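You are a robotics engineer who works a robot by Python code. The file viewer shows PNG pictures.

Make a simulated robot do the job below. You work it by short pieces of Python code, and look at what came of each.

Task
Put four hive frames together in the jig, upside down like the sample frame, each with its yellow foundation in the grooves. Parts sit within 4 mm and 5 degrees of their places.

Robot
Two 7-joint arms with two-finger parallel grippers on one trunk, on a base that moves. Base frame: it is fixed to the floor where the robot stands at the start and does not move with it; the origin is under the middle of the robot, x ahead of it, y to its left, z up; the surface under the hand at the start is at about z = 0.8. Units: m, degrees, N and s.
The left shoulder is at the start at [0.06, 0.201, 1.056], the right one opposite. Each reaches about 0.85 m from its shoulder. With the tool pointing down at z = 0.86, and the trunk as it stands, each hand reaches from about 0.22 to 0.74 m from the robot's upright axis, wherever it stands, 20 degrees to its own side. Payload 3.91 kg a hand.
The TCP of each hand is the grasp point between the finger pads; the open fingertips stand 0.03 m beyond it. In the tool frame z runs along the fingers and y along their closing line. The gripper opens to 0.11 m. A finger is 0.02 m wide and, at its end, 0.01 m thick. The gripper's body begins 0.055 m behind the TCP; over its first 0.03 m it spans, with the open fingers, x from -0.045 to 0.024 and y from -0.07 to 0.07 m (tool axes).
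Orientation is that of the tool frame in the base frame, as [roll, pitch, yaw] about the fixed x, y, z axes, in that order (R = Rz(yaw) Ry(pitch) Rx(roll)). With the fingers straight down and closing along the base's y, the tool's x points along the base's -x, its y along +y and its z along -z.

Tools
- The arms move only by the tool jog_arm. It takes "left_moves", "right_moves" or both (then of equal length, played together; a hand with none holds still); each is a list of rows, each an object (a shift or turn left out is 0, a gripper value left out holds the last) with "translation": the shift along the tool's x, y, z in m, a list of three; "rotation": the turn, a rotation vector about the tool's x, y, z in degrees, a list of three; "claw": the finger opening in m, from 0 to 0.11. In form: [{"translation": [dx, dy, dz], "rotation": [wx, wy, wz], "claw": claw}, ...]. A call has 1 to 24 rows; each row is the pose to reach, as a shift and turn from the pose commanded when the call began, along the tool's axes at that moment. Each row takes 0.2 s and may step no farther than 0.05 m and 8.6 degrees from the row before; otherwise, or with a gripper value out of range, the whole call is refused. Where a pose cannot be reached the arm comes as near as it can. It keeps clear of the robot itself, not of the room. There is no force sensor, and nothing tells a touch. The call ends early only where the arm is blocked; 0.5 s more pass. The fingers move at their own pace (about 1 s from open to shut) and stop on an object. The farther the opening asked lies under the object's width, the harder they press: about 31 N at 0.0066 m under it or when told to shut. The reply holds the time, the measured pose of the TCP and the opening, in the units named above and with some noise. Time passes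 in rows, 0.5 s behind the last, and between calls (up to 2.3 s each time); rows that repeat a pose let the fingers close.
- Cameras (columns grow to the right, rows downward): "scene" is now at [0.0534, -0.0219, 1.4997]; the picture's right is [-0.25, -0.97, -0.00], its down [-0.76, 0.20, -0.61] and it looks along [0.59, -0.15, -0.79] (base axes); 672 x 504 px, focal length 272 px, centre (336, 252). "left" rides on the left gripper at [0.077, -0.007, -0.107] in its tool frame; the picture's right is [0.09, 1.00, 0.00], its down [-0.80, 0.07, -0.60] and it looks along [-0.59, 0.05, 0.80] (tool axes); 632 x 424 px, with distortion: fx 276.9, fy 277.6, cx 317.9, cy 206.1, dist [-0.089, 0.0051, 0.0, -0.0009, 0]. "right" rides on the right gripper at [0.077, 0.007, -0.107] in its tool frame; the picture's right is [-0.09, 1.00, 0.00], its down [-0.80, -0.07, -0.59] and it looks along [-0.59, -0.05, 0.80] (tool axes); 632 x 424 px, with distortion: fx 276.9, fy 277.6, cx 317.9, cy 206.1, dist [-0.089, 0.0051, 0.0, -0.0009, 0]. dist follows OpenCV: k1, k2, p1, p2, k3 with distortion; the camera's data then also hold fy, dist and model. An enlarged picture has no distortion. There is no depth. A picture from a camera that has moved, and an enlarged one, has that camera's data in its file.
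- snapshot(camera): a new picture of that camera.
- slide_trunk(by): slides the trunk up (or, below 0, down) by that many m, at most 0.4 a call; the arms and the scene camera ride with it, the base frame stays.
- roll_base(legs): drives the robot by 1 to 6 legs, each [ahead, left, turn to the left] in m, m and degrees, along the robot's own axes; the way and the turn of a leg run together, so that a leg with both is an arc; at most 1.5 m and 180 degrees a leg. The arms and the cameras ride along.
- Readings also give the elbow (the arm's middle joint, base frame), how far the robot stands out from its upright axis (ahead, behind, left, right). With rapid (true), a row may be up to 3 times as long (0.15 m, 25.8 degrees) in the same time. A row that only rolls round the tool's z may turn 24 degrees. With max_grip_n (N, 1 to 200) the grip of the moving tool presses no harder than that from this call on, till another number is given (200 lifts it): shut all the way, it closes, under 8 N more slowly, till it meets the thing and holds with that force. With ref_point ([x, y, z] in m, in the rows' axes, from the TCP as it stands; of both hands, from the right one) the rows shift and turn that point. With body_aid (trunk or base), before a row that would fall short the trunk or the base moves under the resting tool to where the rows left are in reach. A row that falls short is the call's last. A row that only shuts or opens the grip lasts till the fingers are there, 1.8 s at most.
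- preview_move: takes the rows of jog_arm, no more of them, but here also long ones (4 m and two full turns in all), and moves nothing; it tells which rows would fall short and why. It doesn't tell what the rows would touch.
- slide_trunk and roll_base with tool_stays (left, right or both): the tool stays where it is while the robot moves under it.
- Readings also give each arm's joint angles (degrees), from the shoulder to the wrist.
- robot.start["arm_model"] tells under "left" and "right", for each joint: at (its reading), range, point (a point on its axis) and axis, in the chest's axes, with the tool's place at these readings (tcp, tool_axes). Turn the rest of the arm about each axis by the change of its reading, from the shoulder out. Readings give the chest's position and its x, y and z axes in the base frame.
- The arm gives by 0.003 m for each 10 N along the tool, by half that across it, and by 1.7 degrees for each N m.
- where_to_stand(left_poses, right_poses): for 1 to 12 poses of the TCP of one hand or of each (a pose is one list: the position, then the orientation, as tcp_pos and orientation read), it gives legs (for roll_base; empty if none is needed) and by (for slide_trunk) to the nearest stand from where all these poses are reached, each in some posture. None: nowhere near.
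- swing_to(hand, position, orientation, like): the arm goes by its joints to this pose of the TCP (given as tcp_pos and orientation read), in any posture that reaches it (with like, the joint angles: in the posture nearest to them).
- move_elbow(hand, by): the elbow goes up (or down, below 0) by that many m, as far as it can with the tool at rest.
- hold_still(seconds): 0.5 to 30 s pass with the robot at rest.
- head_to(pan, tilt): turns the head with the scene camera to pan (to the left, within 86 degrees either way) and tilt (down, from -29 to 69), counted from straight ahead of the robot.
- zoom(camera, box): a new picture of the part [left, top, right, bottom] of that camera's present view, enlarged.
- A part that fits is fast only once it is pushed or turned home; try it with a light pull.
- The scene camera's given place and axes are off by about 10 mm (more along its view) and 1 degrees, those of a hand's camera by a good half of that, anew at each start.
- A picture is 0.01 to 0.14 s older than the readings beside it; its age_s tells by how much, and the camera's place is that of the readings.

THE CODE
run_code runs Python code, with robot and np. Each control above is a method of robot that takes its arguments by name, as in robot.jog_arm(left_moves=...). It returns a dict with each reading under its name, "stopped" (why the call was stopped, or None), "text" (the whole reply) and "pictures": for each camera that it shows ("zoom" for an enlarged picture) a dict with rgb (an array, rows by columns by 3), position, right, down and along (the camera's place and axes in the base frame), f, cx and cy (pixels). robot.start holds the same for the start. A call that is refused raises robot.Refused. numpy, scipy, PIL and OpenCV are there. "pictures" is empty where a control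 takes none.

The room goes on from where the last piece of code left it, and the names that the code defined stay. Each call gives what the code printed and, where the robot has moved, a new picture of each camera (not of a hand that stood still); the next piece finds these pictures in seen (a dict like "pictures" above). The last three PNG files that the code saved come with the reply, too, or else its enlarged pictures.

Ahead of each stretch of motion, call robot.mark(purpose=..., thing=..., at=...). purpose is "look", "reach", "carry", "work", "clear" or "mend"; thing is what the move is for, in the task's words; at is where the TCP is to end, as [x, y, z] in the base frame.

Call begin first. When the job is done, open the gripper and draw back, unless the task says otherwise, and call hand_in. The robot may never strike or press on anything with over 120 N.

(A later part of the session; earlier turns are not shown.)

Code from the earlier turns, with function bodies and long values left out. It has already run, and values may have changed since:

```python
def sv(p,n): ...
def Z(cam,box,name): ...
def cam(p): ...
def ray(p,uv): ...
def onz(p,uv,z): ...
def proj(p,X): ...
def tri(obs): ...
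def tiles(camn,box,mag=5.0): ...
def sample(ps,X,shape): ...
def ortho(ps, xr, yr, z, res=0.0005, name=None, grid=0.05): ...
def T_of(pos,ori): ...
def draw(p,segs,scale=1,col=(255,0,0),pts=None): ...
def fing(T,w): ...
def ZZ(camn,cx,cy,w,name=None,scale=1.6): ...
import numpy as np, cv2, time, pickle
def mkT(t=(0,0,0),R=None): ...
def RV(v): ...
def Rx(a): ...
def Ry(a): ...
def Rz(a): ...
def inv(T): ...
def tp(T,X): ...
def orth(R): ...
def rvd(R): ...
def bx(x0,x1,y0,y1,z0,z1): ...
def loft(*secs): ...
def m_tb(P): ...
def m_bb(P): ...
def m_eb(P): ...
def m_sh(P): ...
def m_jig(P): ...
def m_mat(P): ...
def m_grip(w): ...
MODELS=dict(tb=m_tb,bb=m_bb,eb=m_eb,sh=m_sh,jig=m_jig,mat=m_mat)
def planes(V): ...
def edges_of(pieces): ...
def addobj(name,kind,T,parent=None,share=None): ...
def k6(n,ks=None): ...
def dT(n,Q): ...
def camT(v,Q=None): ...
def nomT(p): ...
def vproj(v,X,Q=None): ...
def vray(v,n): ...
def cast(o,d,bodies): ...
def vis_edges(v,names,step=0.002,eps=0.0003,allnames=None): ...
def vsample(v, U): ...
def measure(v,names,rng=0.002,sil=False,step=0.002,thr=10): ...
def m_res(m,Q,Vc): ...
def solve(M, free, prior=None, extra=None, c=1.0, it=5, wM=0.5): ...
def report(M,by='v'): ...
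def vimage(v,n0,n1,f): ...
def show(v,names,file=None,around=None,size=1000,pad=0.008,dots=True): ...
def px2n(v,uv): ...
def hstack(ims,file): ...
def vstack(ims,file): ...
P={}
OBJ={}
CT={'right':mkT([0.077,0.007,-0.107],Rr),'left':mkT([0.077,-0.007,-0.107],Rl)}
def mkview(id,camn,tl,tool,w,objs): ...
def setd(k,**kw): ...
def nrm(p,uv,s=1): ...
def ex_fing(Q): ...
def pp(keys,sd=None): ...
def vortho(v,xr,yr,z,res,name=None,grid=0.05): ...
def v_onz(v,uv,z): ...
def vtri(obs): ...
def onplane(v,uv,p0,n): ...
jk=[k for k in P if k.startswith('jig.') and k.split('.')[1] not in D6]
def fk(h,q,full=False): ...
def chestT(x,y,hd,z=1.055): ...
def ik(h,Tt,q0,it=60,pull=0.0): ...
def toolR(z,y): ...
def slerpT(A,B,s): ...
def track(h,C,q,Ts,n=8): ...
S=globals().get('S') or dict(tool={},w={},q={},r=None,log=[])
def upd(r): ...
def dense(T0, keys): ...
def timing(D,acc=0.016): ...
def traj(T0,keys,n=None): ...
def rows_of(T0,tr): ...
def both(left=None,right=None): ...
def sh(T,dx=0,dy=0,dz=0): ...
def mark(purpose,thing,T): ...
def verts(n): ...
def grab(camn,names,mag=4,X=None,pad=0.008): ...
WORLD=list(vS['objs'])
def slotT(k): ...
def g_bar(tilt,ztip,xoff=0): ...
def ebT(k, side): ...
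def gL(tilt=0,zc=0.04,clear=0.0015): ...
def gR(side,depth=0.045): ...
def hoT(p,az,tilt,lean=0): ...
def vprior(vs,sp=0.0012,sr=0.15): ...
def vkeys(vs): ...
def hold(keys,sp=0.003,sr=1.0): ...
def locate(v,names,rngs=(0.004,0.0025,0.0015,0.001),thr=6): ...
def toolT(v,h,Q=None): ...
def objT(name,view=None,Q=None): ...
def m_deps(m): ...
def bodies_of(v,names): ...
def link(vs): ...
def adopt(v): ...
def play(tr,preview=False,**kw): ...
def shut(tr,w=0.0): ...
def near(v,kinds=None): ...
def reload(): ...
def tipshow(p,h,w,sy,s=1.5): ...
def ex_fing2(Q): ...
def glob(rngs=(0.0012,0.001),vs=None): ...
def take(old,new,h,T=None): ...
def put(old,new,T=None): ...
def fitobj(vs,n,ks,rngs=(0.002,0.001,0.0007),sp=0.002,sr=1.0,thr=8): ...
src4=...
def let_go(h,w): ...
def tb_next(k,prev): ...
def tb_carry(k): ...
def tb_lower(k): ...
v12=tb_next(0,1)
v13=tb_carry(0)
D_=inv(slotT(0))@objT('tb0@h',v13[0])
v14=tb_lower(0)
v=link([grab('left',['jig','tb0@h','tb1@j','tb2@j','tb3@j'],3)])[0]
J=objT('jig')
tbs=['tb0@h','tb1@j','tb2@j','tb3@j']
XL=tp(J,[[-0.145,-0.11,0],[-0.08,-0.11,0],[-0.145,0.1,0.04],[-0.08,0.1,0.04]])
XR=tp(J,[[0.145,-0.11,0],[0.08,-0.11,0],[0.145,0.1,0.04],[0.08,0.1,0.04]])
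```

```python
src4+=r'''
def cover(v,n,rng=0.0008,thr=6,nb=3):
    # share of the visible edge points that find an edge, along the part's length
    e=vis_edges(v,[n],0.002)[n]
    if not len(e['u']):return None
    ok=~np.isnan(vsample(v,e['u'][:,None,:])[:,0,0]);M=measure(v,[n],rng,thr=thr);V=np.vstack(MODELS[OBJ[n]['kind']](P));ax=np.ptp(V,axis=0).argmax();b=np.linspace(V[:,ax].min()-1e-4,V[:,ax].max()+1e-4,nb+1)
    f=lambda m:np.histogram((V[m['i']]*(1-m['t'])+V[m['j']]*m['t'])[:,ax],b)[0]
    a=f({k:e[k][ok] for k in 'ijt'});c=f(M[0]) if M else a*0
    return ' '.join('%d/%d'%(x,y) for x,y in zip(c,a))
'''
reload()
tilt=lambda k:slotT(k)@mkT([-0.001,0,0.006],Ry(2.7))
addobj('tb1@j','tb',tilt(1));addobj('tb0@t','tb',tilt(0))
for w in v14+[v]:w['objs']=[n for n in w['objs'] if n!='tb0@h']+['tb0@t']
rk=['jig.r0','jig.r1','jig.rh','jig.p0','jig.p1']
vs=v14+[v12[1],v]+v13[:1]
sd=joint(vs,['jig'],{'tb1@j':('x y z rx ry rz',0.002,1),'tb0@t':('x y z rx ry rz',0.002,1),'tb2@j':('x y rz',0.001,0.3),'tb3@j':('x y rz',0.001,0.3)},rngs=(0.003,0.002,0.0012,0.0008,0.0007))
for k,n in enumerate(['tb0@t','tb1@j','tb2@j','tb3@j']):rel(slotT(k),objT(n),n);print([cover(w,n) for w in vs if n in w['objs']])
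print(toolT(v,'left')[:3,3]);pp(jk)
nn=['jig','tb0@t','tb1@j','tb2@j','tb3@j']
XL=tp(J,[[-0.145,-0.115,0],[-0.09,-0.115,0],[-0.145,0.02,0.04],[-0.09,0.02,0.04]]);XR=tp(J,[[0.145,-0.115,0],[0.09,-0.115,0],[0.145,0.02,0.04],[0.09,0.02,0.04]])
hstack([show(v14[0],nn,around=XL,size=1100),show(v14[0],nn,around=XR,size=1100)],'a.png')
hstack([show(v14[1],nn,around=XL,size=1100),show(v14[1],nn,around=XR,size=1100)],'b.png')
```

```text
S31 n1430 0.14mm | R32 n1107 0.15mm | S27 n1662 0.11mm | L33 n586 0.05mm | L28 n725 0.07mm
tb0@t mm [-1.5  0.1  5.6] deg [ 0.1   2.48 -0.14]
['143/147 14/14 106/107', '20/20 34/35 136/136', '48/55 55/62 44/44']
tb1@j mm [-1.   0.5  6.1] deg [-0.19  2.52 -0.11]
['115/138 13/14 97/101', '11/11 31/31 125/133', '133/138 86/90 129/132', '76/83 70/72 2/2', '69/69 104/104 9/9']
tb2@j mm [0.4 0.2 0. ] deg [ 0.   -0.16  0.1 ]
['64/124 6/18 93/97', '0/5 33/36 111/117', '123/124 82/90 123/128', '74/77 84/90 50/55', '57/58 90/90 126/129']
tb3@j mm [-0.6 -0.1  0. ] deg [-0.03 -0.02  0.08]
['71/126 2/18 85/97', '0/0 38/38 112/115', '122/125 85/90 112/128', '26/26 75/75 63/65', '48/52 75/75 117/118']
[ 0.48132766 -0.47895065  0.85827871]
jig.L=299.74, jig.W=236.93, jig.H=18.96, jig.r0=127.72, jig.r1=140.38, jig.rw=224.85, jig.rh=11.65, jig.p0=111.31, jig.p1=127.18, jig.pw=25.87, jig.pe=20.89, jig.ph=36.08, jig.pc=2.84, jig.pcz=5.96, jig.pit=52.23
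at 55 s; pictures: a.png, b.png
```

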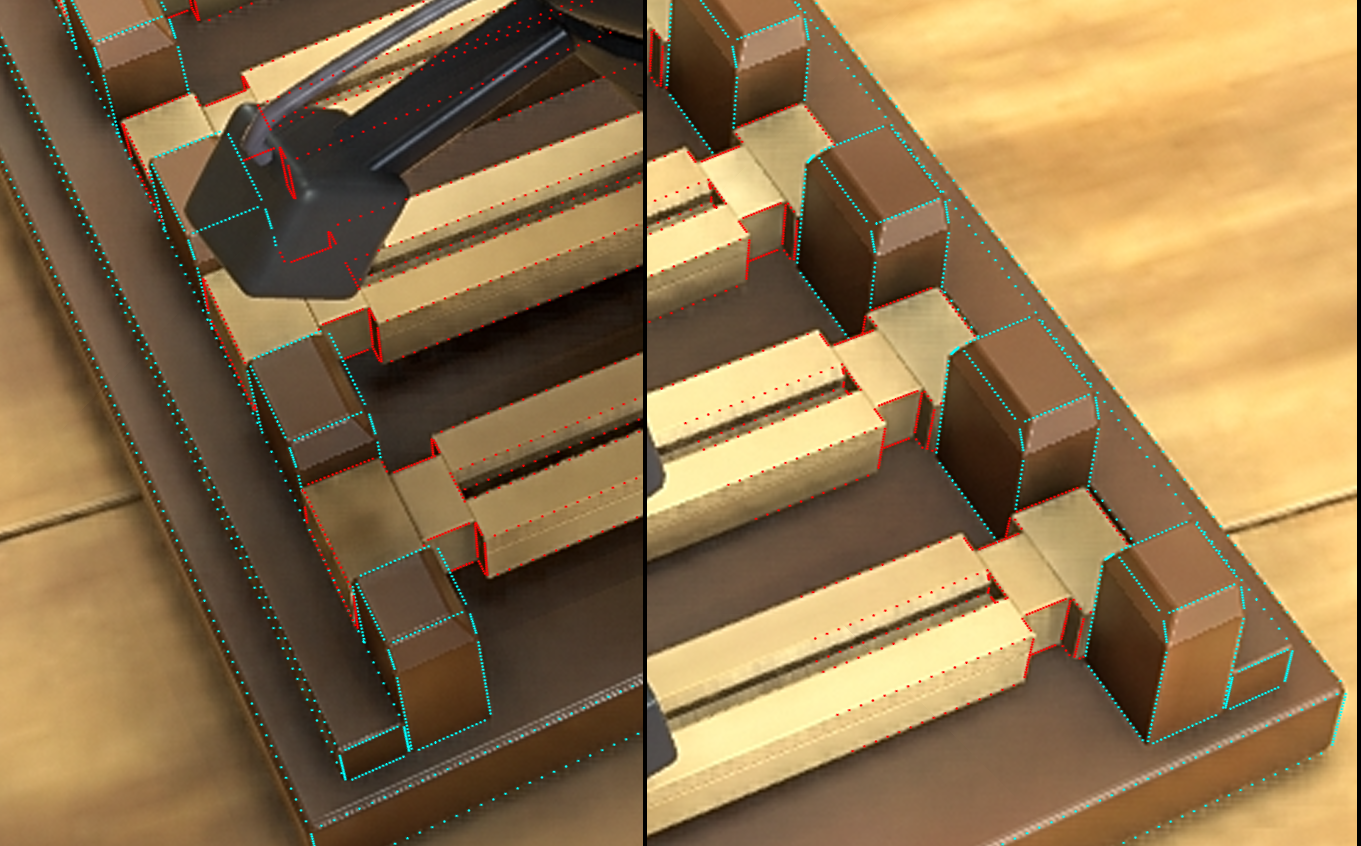

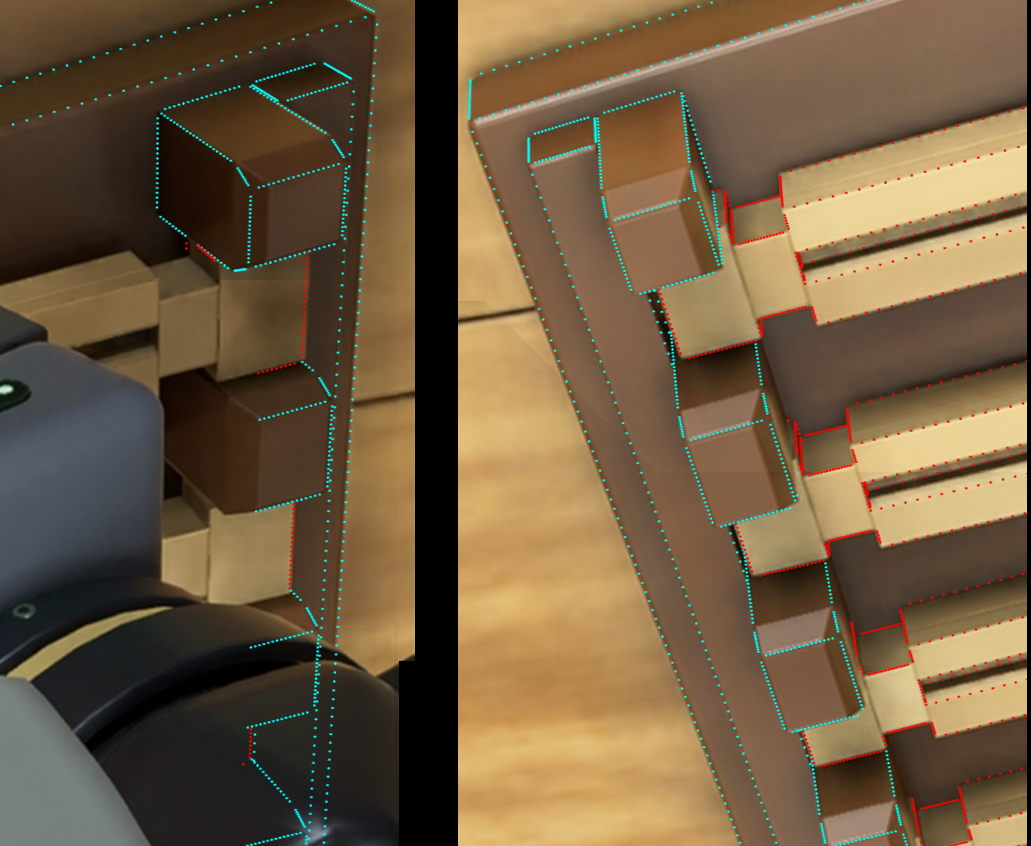

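```python
P['jig.r0']=0.127
Tact=toolT(v,'left');inh=inv(Tact)@objT('tb0@t');addobj('tb0@h','tb',inh,parent='left')
def seat(k,inh,Tact,thing):
    B=slotT(k)@mkT([0.0004,0,0.0002])@inv(inh);ex=J[:3,0]
    T1=Tact.copy();T1[:3,3]+=ex*((B[:3,3]-Tact[:3,3])@ex+0.0003)+[0,0,0.0002]
    mark('mend',thing,B)
    return traj(S['tool']['left'],[dict(T=sh(Tact,dz=0.0002),r=0.001,v=0.004),dict(T=T1,r=0.0003,v=0.002)],3)+traj(T1,[dict(T=B,v=0.006)])
play({'left':seat(0,inh,Tact,'top bar 4')})
def tb_check(k):
    n='tb%d@h'%k;v=link([grab('left',['jig',n],3),grab('scene',['jig',n],6),grab('right',['jig',n],5)]);stat=['jig']+[a for a in WORLD if a.endswith('@j')]
    for w in v:locate(w,stat)
    joint(v,stat,{n:('x y z rx ry rz',0.001,0.6)});rel(slotT(k),objT(n,v[0]),'bar in slot');print([cover(w,n) for w in v]);return v
v15=tb_check(0);nn=['jig','tb0@h','tb1@j','tb2@j','tb3@j']
hstack([show(v15[1],nn,around=XL,size=900),show(v15[1],nn,around=XR,size=900)],'a.png')
```

```text
left n=6 aim [ 0.4813 -0.4794  0.8526] read-aim mm [0.2 2.8 6.4] deg [ 0.4  0.1 -0.1] w=0.0239 q=[-31.  62.   1.  82. -10.  35. -39.]
Traceback (most recent call last):
  File "code38", line 9, in <module>
    play({'left':seat(0,inh,Tact,'top bar 4')})
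    ~~~~^^^^^^^^^^^^^^^^^^^^^^^^^^^^^^^^^^^^^^^
RuntimeError: off aim or stopped: time_s: 56.1
left_tcp_pos: [0.4788, -0.4777, 0.8603]
left_orientation: [-179.8, 16.7, 92.7]
left_width: 0.0239
left_joint angles: [-31.1, 61.5, 0.7, 82.4, -9.6, 35.4, -38.6]
left_elbow: [0.353, -0.2124, 1.26]
right_tcp_pos: [0.3288, -0.5988, 1.1391]
right_orientation: [179.9, -0.1, 170.0]
right_width: 0.1102
right_joint angles: [10.6, -2.3, 16.7, 100.2, -19.3, 84.7, 8.4]
right_elbow: [0.0169, -0.5896, 1.3734]
left joints allow a turn about the tool's z of: [170.0, -260.0]
trunk travel left (down, up): [-0.5, 0.09]
robot x, y, heading: [0.0259, -0.2681, -10.0]
stands out: [0.539, 0.287, 0.296, 0.38]
chest position: [0.0281, -0.2716, 1.057]
chest axes: [[0.9846, -0.1746, -0.0007], [0.1746, 0.9846, 0.0006], [0.0006, -0.0007, 1.0]]
head pan, tilt: [-14.6, 52.1]
at 56 s; pictures: scene
```

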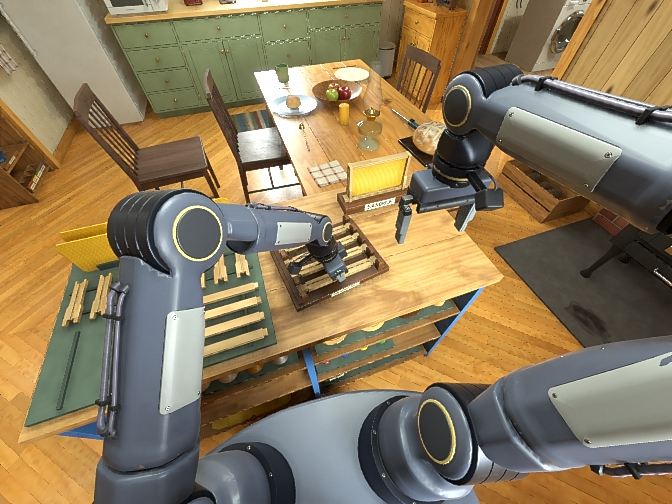

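```python
B0=slotT(0)@mkT([0.0004,0,0.0002])@inv(inh)   # what was commanded
print(B0[:3,3],cmdT('left')[:3,3])
def look3(names,mags=(3,6,5)): return link([grab(c,names,m) for c,m in zip(('left','scene','right'),mags)])
WORLD.remove('tb0@h');WORLD.append('tb0@t')
v15=look3(['jig','tb0@t']);stat=['jig','tb1@j','tb2@j','tb3@j']
for w in v15:locate(w,stat)
sd=joint(v15,stat,{'tb0@t':('x y z rx ry rz',0.002,1)},rngs=(0.003,0.002,0.0012,0.0008,0.0007))
rel(slotT(0),objT('tb0@t'),'bar');print([cover(w,'tb0@t') for w in v15]);rel(B0,toolT(v15[0],'left'),'tool vs aim');print(toolT(v15[0],'left')[:3,3],Tact[:3,3])
nn=['jig','tb0@t','tb1@j','tb2@j','tb3@j']
XL0=tp(J,[[-0.14,-0.105,0],[-0.095,-0.105,0],[-0.14,-0.05,0.036],[-0.095,-0.05,0.036]]);XR0=tp(J,[[0.14,-0.105,0],[0.095,-0.105,0],[0.14,-0.05,0.036],[0.095,-0.05,0.036]])
hstack([show(w,nn,around=X_,size=700,dots=False) for w in v15[1:] for X_ in(XL0,XR0)],'a.png')
```

```text
[ 0.48127476 -0.47944942  0.8525519 ] [ 0.48128039 -0.47835254  0.85272177]
L34 n618 0.05mm | S35 n1368 0.13mm | R36 n1029 0.14mm
bar mm [-1.3  0.2  5.8] deg [ 0.19  2.48 -0.12]
['48/56 55/60 56/56', '141/146 13/13 112/112', '5/5 37/39 136/136']
tool vs aim mm [-0.6  0.2 -5.5] deg [0.14 0.47 0.09]
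[ 0.48142036 -0.47835243  0.85801481] [ 0.48132766 -0.47895065  0.85827871]
at 56 s; pictures: a.png
```

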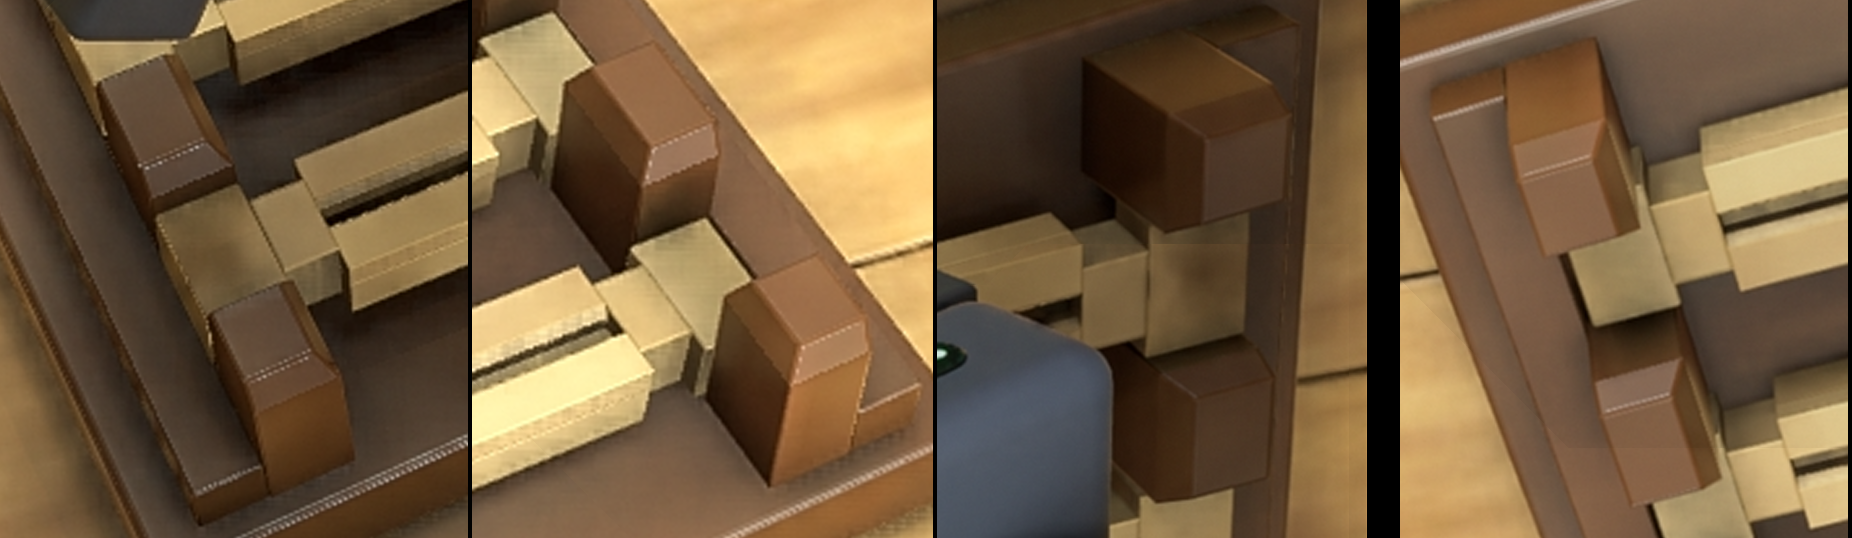

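```python
Ta=toolT(v15[0],'left');inh=inv(Ta)@objT('tb0@t');addobj('tb0@h','tb',inh,parent='left');WORLD.remove('tb0@t');WORLD.append('tb0@h')
S['tool']['left']=cmdT('left');ex=J[:3,0]
def mv(T,v): return sh(T,*v)
T0=sh(S['tool']['left'],dz=0.0050);T1=mv(T0,ex*0.004);T2=mv(T0,ex*0.003+[0,0,-0.0056])
mark('mend','top bar 4',T2)
play({'left':[(T0,None),(mv(T0,ex*0.002),None),(T1,None),(slerpT(T1,T2,0.1),None),(slerpT(T1,T2,0.55),None),(T2,None)]},tol=9)
addobj('tb0@t','tb',slotT(0));WORLD.remove('tb0@h');WORLD.append('tb0@t')
v16=look3(['jig','tb0@t'])
for w in v16:locate(w,stat)
sd=joint(v16,stat,{'tb0@t':('x y z rx ry rz',0.002,1)},rngs=(0.003,0.002,0.0012,0.0008,0.0007))
rel(slotT(0),objT('tb0@t'),'bar');print([cover(w,'tb0@t') for w in v16]);print(toolT(v16[0],'left')[:3,3])
hstack([show(w,nn,around=X_,size=600,dots=False) for w in v16[1:] for X_ in(XL0,XR0)],'a.png')
```

```text
left n=6 aim [ 0.4814 -0.4813  0.8521] read-aim mm [-0.2  3.3 -1.7] deg [-0.   0.1  0.1] w=0.0239 q=[-31.  62.   1.  82. -10.  34. -39.]
L37 n546 0.05mm | S38 n1324 0.12mm | R39 n1029 0.14mm
bar mm [0.7 0.1 0.2] deg [ 0.14  0.01 -0.03]
['50/54 56/60 43/43', '119/127 10/10 113/115', '1/1 39/39 112/113']
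[ 0.48145439 -0.4799315   0.85221118]
at 58 s; pictures: scene, left, a.png
```

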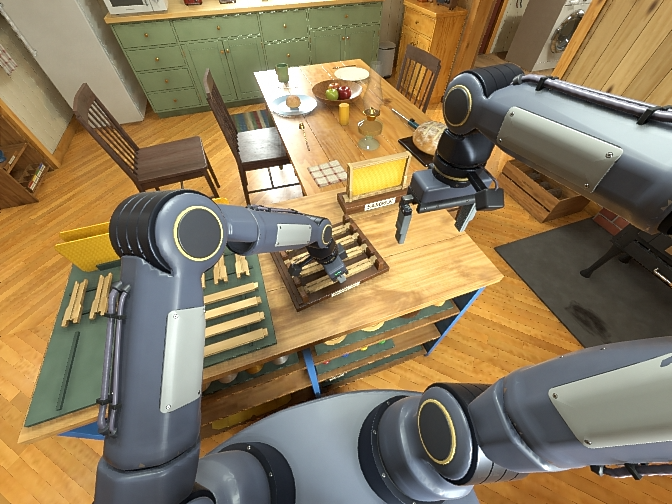

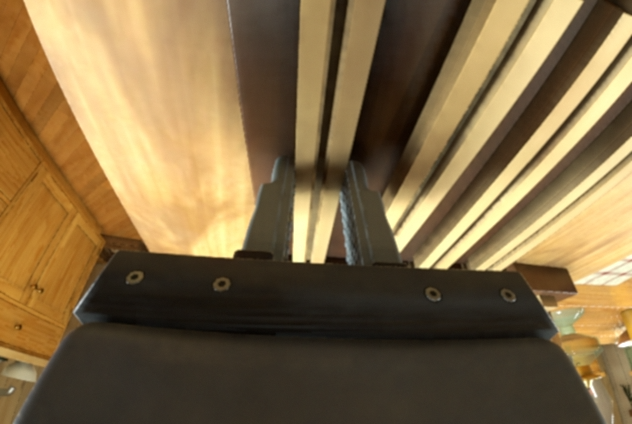

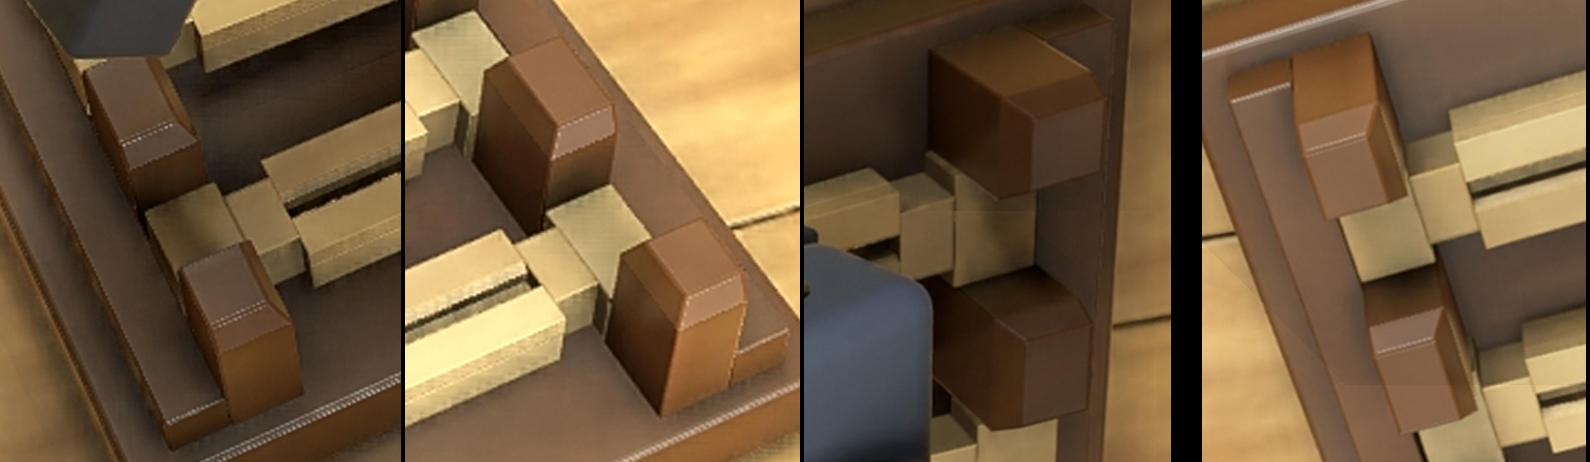

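```python
put('tb0@t','tb0@j');P['tb0@j.z']=P['jig.z']
T=S['tool']['left'];A=mkT(objT('tb1@j')[:3,3],J[:3,:3])@g_bar(17.5,0.003)
mark('mend','top bar 3',A)
play({'left':shut(let_go('left',0.04)+traj(T,[dict(T=sh(T,dz=0.034),r=0.012,v=0.03),dict(T=sh(A,dz=0.029),r=0.01,v=0.03),dict(T=A,v=0.012)]))})
assert 0.022<S['w']['left']<0.027
T0=S['tool']['left'];T1=mv(T0,ex*0.004);T2=mv(T0,ex*0.0028+[0,0,-0.006])
mark('mend','top bar 3',T2)
play({'left':[(mv(T0,ex*0.002),None),(T1,None),(slerpT(T1,T2,0.1),None),(slerpT(T1,T2,0.55),None),(T2,None)]},tol=9)
addobj('tb1@j','tb',slotT(1))
v17=look3(['jig','tb1@j']);stat=['jig','tb0@j','tb2@j','tb3@j']
for w in v17:locate(w,stat)
sd=joint(v17,['jig'],{'tb1@j':('x y z rx ry rz',0.002,1),'tb0@j':('x y z rx ry rz',0.002,1),'tb2@j':('x y z rx ry rz',0.001,0.3),'tb3@j':('x y z rx ry rz',0.001,0.3)},rngs=(0.003,0.002,0.0012,0.0008,0.0007))
TBJ=['tb%d@j'%k for k in range(4)]
for k,n in enumerate(TBJ):rel(slotT(k),objT(n),n);print([cover(w,n) for w in v17])
show(v17[1],['jig']+TBJ,'a.png',size=1300);
```

```text
left n=8 aim [ 0.5338 -0.4747  0.8606] read-aim mm [-1.4  1.1 -1.5] deg [0.1 0.  0.1] w=0.0239 q=[-26.  65.   2.  73. -10.  41. -44.]
left n=5 aim [ 0.534  -0.4774  0.8546] read-aim mm [-0.1  2.1 -0.2] deg [-0.2  0.3  0.1] w=0.0239 q=[-26.  65.   2.  72. -10.  41. -44.]
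L40 n611 0.06mm | S41 n1550 0.15mm | R42 n1321 0.13mm
tb0@j mm [ 0.6 -0.4  1. ] deg [ 0.29 -0.09 -0.04]
['60/61 91/95 16/16', '125/127 88/90 125/127', '132/133 75/75 117/118']
tb1@j mm [0.5 0.3 2.6] deg [ 0.19  0.66 -0.05]
['52/54 55/60 51/52', '133/137 8/8 114/119', '46/46 32/33 118/125']
tb2@j mm [0.4 0.1 0.6] deg [ 0.04 -0.09  0.11]
['67/79 71/73 2/2', '103/124 7/8 104/108', '0/0 38/40 114/117']
tb3@j mm [-0.7 -0.3  0.8] deg [-0.02  0.01  0.01]
['64/68 75/75 45/49', '48/123 3/8 92/103', '0/0 42/42 113/115']
at 62 s; pictures: scene, left, a.png
```

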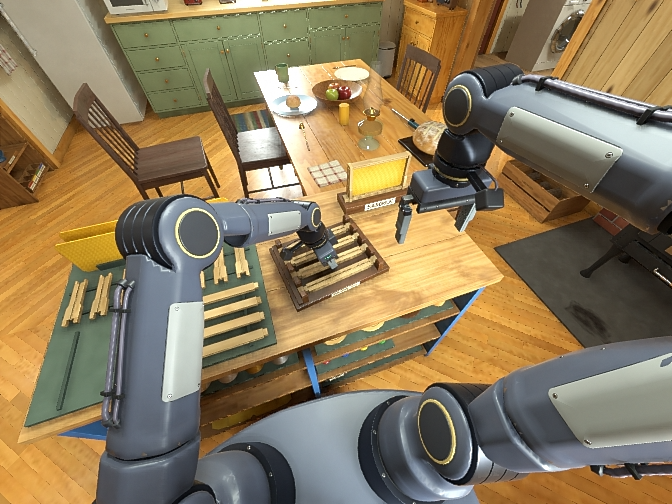

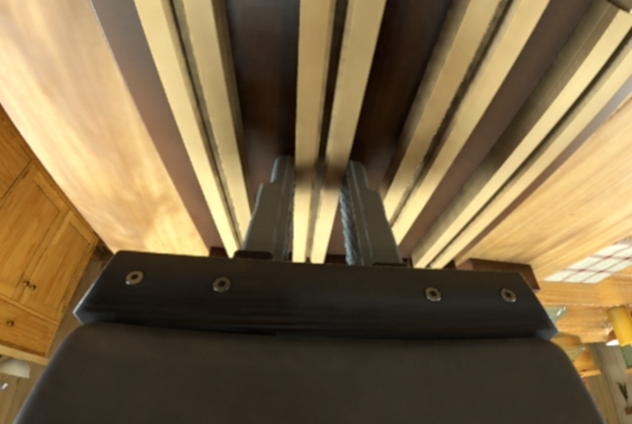

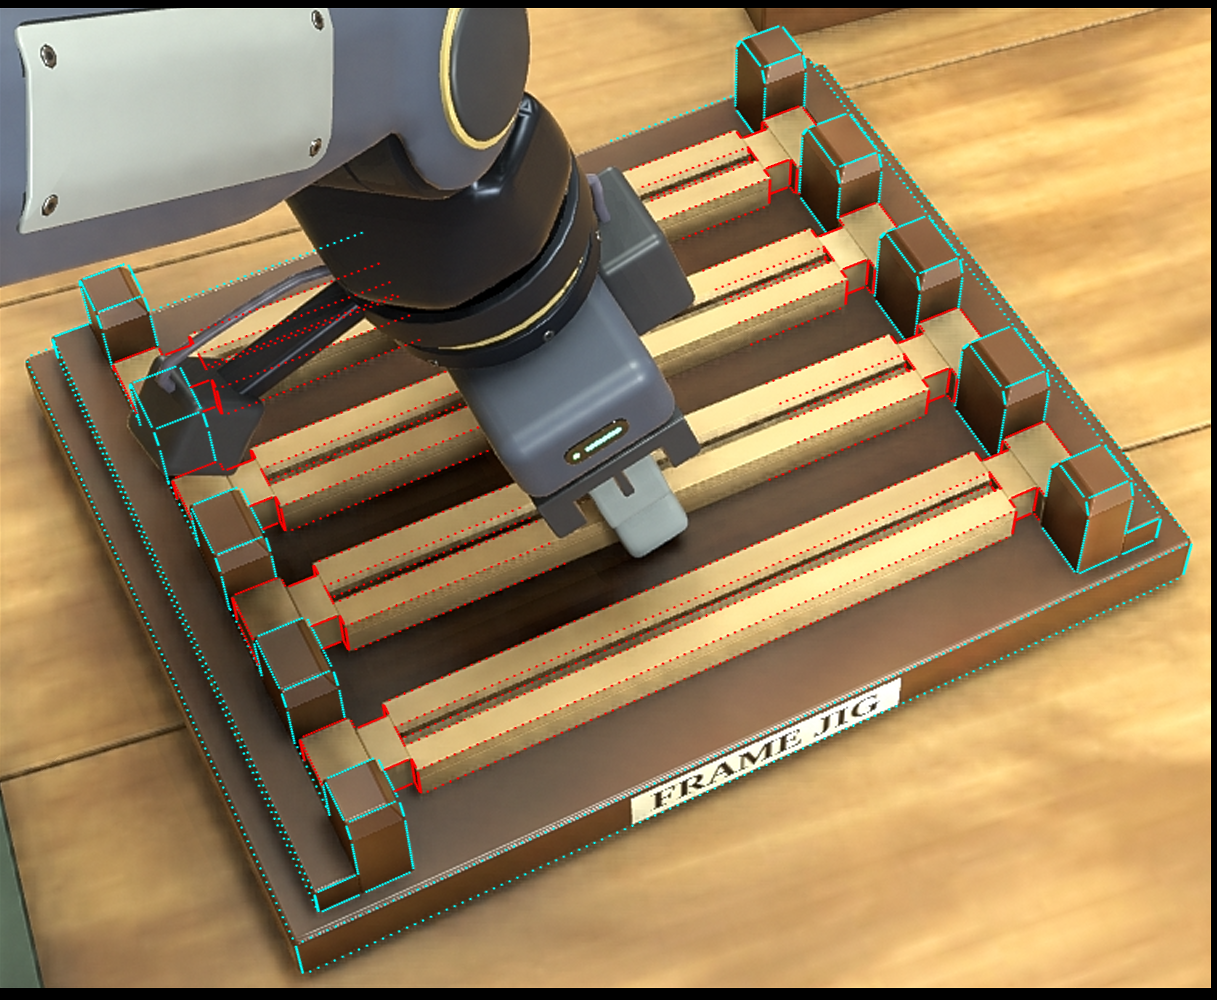

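```python
def ik6(h,Tt,q0,q3=0.0):
    q=np.array(q0,float);q[2]=q3;id=[0,1,3,4,5,6]
    for _ in range(30):
        T,pts,axs=fk(h,q,True);e=np.r_[Tt[:3,3]-T[:3,3],0.3*cv2.Rodrigues(Tt[:3,:3]@T[:3,:3].T)[0].ravel()]
        if np.linalg.norm(e)<2e-4:break
        Jm=np.vstack([np.cross(axs,T[:3,3]-pts).T,0.3*axs.T])[:,id];dq=np.degrees(Jm.T@np.linalg.solve(Jm@Jm.T+1e-4*np.eye(6),e));q[id]+=dq*min(1,25/(np.abs(dq).max()+1e-9))
    return q,np.linalg.norm(e)
def hoT(p,az,tilt,lean=0):
    n=np.array([np.cos(np.radians(az)),np.sin(np.radians(az)),0]);t=np.radians(tilt)
    a=np.array([0,0,1])*np.cos(t)-n*np.sin(t);nn=n*np.cos(t)+np.array([0,0,1])*np.sin(t)
    return mkT(p,np.array([nn,np.cross(a,nn),a]).T@Rx(lean))
C=S['C'];Ci=inv(C);rs=np.random.RandomState(0);res={1:[],-1:[]};A=objT('eb3@m')@gL()
ang=lambda A,B:np.linalg.norm(rvd(A[:3,:3].T@B[:3,:3]))
t=time.time()
for it in range(1500):
    x=[rs.uniform(.42,.58),rs.uniform(-.3,-.15),rs.uniform(.93,1.0),rs.uniform(95,165),rs.uniform(25,60),rs.uniform(-30,30)];H=hoT(x[:3],*x[3:])
    ql,e=ik6('left',Ci@H@gL(),[0,25,0,105,-30,35,0])
    if e>1e-3 or ql[5]<25 or ql[3]>125 or abs(ql[4])>90:continue
    for s in(1,-1):
        qr,e=ik6('right',Ci@H@gR(s),[-10,50,0,65,0,85,0 if s>0 else 140],10)
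        if e>1e-3 or qr[5]>98 or qr[3]<50 or abs(qr[6])>150:continue
        res[s].append((max(ang(A,H@gL()),ang(ebT(2,s)@gR(s),H@gR(s)))-0.3*min(ql[5],45),np.round(x,2),ql.round(0),qr.round(0),round(ang(A,H@gL())),round(ang(ebT(2,s)@gR(s),H@gR(s)))))
for s in res:
    res[s].sort(key=lambda a:a[0]);print(s,len(res[s]))
    for a in res[s][:6]:print(*a[1:])
print(time.time()-t)
```

```text
1 266
[  0.44  -0.19   0.99 117.16  52.42   6.61] [ -2.   4.   0. 123.  19.  32. -63.] [-17.  55.  10.  59.  23.  92. -14.] 63 59
[  0.45  -0.21   0.97 111.65  57.7    6.84] [ -6.  11.   0. 120.  11.  33. -57.] [-10.  54.  10.  67.  27.  87. -19.] 64 62
[  0.45  -0.16   0.94 107.79  59.86  16.72] [  5.  13.   0. 120.  14.  35. -64.] [-15.  67.  10.  54.  28.  92. -15.] 58 66
[  0.44  -0.21   0.99 124.32  56.88   0.21] [-12.   6.   0. 123.  -0.  29. -38.] [-13.  55.  10.  61.  26.  94. -22.] 60 64
[  0.49  -0.21   1.   112.3   58.66   1.44] [ -7.  15.   0. 109.   7.  40. -57.] [-10.  56.  10.  58.  29.  90. -17.] 68 62
[ 0.42 -0.2   0.95 98.13 42.62 25.23] [ 10.  14.   0. 124.  44.  41. -92.] [-18.  57.  10.  61.  17.  92.   0.] 69 51
-1 37
[  0.45  -0.25   0.99 133.44  59.83 -12.9 ] [-22.  13.   0. 119. -21.  28. -15.] [ -5.  52.  10.  64.  28.  93. 148.] 62 151
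[  0.51  -0.28   0.98 132.19  58.93 -21.97] [-20.  22.   0. 111. -18.  26. -29.] [ -0.  53.  10.  64.  30.  87. 145.] 71 157
[  0.45  -0.18   0.98 131.18  59.4  -21.36] [-10.   5.   0. 125.  -8.  28. -49.] [ -9.  46.  10.  82.  37.  72. 145.] 71 158
[  0.51  -0.28   1.   125.92  57.03 -20.82] [-20.  20.   0. 108.  -8.  29. -43.] [  0.  46.  10.  69.  31.  83. 148.] 76 161
[  0.49  -0.16   0.97 125.22  58.27 -24.5 ] [ -0.   9.   0. 120.   6.  29. -78.] [-10.  46.  10.  86.  41.  60. 144.] 80 164
[  0.48  -0.22   0.97 128.37  59.   -27.23] [-13.  13.   0. 120.  -8.  25. -53.] [ -2.  43.  10.  87.  39.  67. 140.] 79 163
21.67561984062195
at 62 s; pictures: none, as the robot has not moved
```

```python
src6=r'''
def boxpts(x0,x1,y0,y1,z0,z1,d=0.012):
    g=[np.linspace(a,b,max(2,int(abs(b-a)/d)+2)) for a,b in((x0,x1),(y0,y1),(z0,z1))];X=np.stack(np.meshgrid(*g,indexing='ij'),-1);m=np.ones(X.shape[:3],bool);m[1:-1,1:-1,1:-1]=False;return X[m]
def hand_boxes(w):
    return [(-0.045,0.03,-0.075,0.075,-0.125,-0.055),(-0.05,0.05,-0.05,0.05,-0.25,-0.125),(0.062,0.11,-0.027,0.027,-0.145,-0.095)]+[b for s in(-1,1) for b in((-0.01,0.01,s*w/2,s*(w/2+0.01),0,0.03),(-0.011,0.011,s*w/2,s*(w/2+0.018),-0.055,0.002))]
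def sdist(X,T,pcs):
    L=tp(inv(T),X);return min((L@planes(V)[:,:3].T+planes(V)[:,3]).max(1).min() for V in pcs)
def partpts(kind):
    pcs=MODELS[kind](P);V=np.vstack(pcs);E=edges_of(pcs);return np.vstack([V[i]+np.linspace(0,1,max(2,int(np.linalg.norm(V[i]-V[j])/0.008)+1))[:,None]*(V[j]-V[i]) for i,j in E])
def clear(tr,held={},skip=(),extra=(),w0=None):
    # least distances (mm) per row of the hands and what they hold to the things about, and of the hands to each other
    B=[(n,objT(n),MODELS[OBJ[n]['kind']](P)) for n in WORLD if not OBJ[n]['parent'] and n not in skip]+[('sample',np.eye(4),[bx(0.745,0.87,-0.83,-0.5,0.8,0.99)])]+list(extra)
    n=max(len(t) for t in tr.values());tr={h:t+[t[-1]]*(n-len(t)) for h,t in tr.items()};W=dict(S['w']);W.update(w0 or {});out={}
    for i in range(n):
        pos={h:(tr[h][i][0] if h in tr else S['tool'][h]) for h in('left','right')};X={}
        for h in pos:
            if h in tr and tr[h][i][1]:W[h]=tr[h][i][1]
            X[h]=np.vstack([boxpts(*b) for b in hand_boxes(W[h])])
            if h in held:X[h]=np.vstack([X[h],tp(held[h][1],partpts(held[h][0]))])
            X[h]=tp(pos[h],X[h])
        for h in tr:
            d=[(sdist(X[h],T,p),nm) for nm,T,p in B if np.linalg.norm(T[:3,3]-pos[h][:3,3])<0.6 or nm=='sample'];m=min(d);out.setdefault(h,[]).append('%d%s'%(m[0]*1000,':'+m[1] if m[0]<0.025 else ''))
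        out.setdefault('hands',[]).append('%d'%(1000*sdist(X['left'],pos['right'],[bx(*b) for b in hand_boxes(W['right'])])))
    for k,v in out.items():print('  clear',k,' '.join(v))
def ebT(k,side): return objT('tb%d@j'%k)@mkT([side*(P['tb.Li']+P['tb.nl'])/2,0,0],Rz(180 if side>0 else 0))
HO={1:hoT([0.45,-0.22,0.97],115,52,5),-1:hoT([0.46,-0.25,0.98],131,57,-16)}
EBS=[(3,1),(3,-1),(2,1),(2,-1),(1,1),(1,-1),(0,1),(0,-1)]
def back(T,d): return T@mkT([0,0,-d])
def keysL_up(A,side):
    H=HO[side]@gL();return [dict(T=sh(A,dz=0.045),r=0.03,v=0.03),dict(T=H)]
def keysL_down(A): return [dict(T=sh(A,dz=0.08),r=0.03,claw=0.05),dict(T=sh(A,dz=0.03),v=0.025)]
def keysR_down(B,T0): return [dict(T=sh(B,dz=0.065),rin=0.06,rout=0.022),dict(T=sh(B,dz=0.019),v=0.018)]
def keysR_up(B,side): return [dict(T=sh(B,dz=0.07),rin=0.015,rout=0.04,v=0.035),dict(T=back(HO[side]@gR(side),0.065))]
'''
exec(src6);open('lib6.py','w').write(src6)
for n in TBJ:
    OBJ[n]['keys']['z']='tbj_z';P[n+'.rx']=P[n+'.ry']=0;OBJ[n]['R0']=J[:3,:3].copy();P[n+'.rz']=0
P['tbj_z']=P['jig.z']+0.0007
T=S['tool']['left'];A=objT('eb0@m')@gL()
trA={'left':let_go('left',0.04)+traj(T,[dict(T=sh(T,dz=0.075),r=0.04,v=0.035)]+keysL_down(A))}
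clear(trA);play(trA,True)
for i in(0,1,6,7):
    k,s=EBS[i];A=objT('eb%d@m'%i)@gL();B=ebT(k,s)@gR(s);Hl=HO[s]@gL();Hr=HO[s]@gR(s);print('bar',i)
    ex_=[('placed%d'%j,ebT(*EBS[j]),MODELS['eb'](P)) for j in range(i)];gone=['eb%d@m'%j for j in range(i+1)]
    if i==0:tR=traj(S['tool']['right'],[dict(T=back(Hr,0.065),claw=0.035)])
    else:Bp=ebT(*EBS[i-1])@gR(EBS[i-1][1]);tR=traj(Bp,keysR_up(Bp,s))
    clear({'left':traj(A,keysL_up(A,s),max(len(tR),len(traj(A,keysL_up(A,s))))),'right':tR},{'left':('eb',inv(gL()))},gone,ex_,{'left':0.035,'right':0.03})
    A2=objT('eb%d@m'%min(i+1,7))@gL();tR=traj(Hr,keysR_down(B,Hr))
    clear({'left':traj(back(Hl,0.035),keysL_down(A2)),'right':tR},{'right':('eb',inv(gR(s)))},gone,ex_,{'right':0.01})
```

```text
clear left 3:jig 7:tb1@j 21:tb0@j 55 62 43 40 40 40 40 43 43 44 63 53 30 21:eb0@m
  clear hands 96 94 88 87 98 111 125 129 141 158 176 196 219 247 259 260 260
17 rows; every row is in reach
bar 0
  clear left 16:mat 25 45 56 68 79 87 98 107 115 120 120
  clear right 251 246 238 229 221 213 189 159 130 116 110 110
  clear hands 246 212 180 153 124 96 67 55 49 24 20 20
  clear left 152 148 136 128 119 117 104 91 79 55 31 21:eb1@m
  clear right 116 101 86 73 60 53 63 56 25 8:jig 1:jig 1:jig
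  clear hands 49 58 76 97 106 129 163 202 238 255 255 255
bar 1
  clear left 10:mat 16:mat 18:eb2@m 26 39 46 52 59 65 72 79 85 89 93 94 97 101 105 108 108 112 115 117 118
  clear right 10:placed0 10:placed0 22:placed0 28 31 35 38 42 46 51 60 56 62 67 72 73 71 71 70 71 76 81 85 85
  clear hands 255 255 254 248 227 199 165 138 117 114 114 126 115 102 96 84 70 58 52 43 35 28 22 20
  clear left 158 150 138 124 125 125 110 95 81 56 31 21:eb2@m 21:eb2@m 21:eb2@m 21:eb2@m 21:eb2@m 21:eb2@m 21:eb2@m 21:eb2@m 21:eb2@m 21:eb2@m 21:eb2@m 21:eb2@m
  clear right 90 86 89 95 89 85 81 74 73 67 61 55 50 46 41 38 35 32 31 27 11:jig 0:jig 0:jig
  clear hands 48 54 59 49 54 80 76 77 78 83 81 82 84 84 86 93 100 106 111 110 107 107 107
bar 6
  clear left 17:mat 26 53 70 67 74 85 96 107 118 82 77 75
  clear right 10:placed5 10:placed5 19:placed5 32 39 46 54 62 72 80 85 87 87
  clear hands 359 355 324 269 215 169 152 123 97 62 39 26 20
  clear left 133 151 164 155 144 133 123 113 103 94 85 75 52 30 21:eb7@m
  clear right 59 52 40 19:placed5 19:placed5 37 53 29 20:placed4 8:jig 0:jig 0:jig 0:jig 0:jig 0:jig
  clear hands 52 70 99 146 200 255 344 420 491 541 577 613 631 632 632
bar 7
  clear left 11:mat 22:mat 38 46 53 61 70 79 78 74 80 86 92 99 105 111 117 110 82 64 63 60 57 55
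  clear right 10:placed6 10:placed6 22:placed6 28 31 35 38 42 46 51 58 70 80 71 64 63 62 64 67 71 74 78 80 80
  clear hands 632 632 634 632 604 560 505 441 368 304 264 222 200 202 201 184 171 134 100 62 47 34 24 20
  clear left 95 116 135 163 152 142 132 121 110 106 105 95 72 48 38 38 38 38 38 38 38 38 38
  clear right 48 48 47 46 43 43 41 39 37 35 33 31 29 28 27 26 26 26 25 23:placed5 11:jig 1:jig 1:jig
  clear hands 51 66 80 79 132 153 160 173 189 211 249 297 337 381 418 444 456 459 454 437 422 421 421
at 62 s; pictures: scene
```

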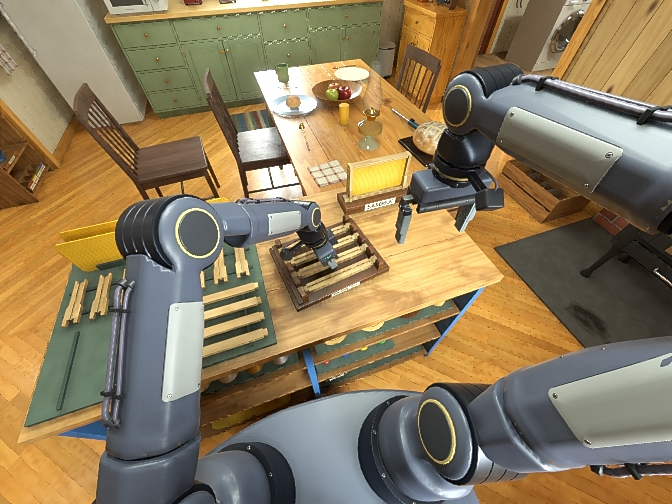

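```python
src6=src6.replace("[dict(T=sh(B,dz=0.065),rin=0.06,rout=0.022),dict(T=sh(B,dz=0.019),v=0.018)]","[dict(T=sh(B,dz=0.08),rin=0.06,rout=0.02),dict(T=sh(B,dz=0.039),v=0.02)]");exec(src6);open('lib6.py','w').write(src6)
A=objT('eb0@m')@gL()
mark('reach','end bar 1',A)
play(trA)
def onmat(): return [n for n in WORLD if n.endswith('@m') and n[:2]!='sh']
v18=link([grab('left',[n for n in onmat() if n in('eb0@m','eb1@m','eb2@m','bb3@m')],3),grab('scene',['jig'],6),grab('right',['jig'],5)])
report(locate(v18[0],onmat()+['jig']));adopt(v18[0])
for w in v18[1:]:locate(w,['jig'])
joint(v18[1:],['jig'],{n:('x y z ry rz',0.001,0.4) for n in TBJ})
for k,n in enumerate(TBJ):rel(slotT(k),objT(n),n);print([cover(w,n) for w in v18[1:]])
hstack([show(v18[0],onmat(),around=np.vstack([verts('eb0@m'),verts('eb1@m')]),size=800),show(v18[1],['jig']+TBJ,size=900)],'a.png')
```

```text
left n=17 aim [ 0.6354 -0.2363  0.8786] read-aim mm [-0.3  1.2 -0.3] deg [ 0.2 -0.1  0.1] w=0.0503 q=[-21.  59. -25.  70.   1.  57.  11.]
L43 n1030 0.04mm
  left seen off aim mm [ 0.4  0.7 -0.6] deg [ 0.16 -0.08 -0.  ]; off cmd mm [ 0.4  0.6 -0.5] deg [ 0.15 -0.07 -0.  ]
S44 n1946 0.12mm | R45 n1482 0.12mm
tb0@j mm [ 0.7 -0.2  0.7] deg [ 0.06 -0.    0.  ]
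['126/127 90/90 132/133', '131/133 75/75 125/125']
tb1@j mm [0.6 0.3 0.7] deg [ 0.   -0.    0.04]
['126/126 87/90 126/132', '111/114 33/35 108/113']
tb2@j mm [0.4 0.  0.7] deg [ 0.04 -0.    0.17]
['123/124 82/90 125/128', '44/45 34/40 114/117']
tb3@j mm [-0.6 -0.3  0.7] deg [-0.03  0.   -0.02]
['115/122 77/90 112/128', '0/0 51/51 110/115']
at 66 s; pictures: scene, left, a.png
```

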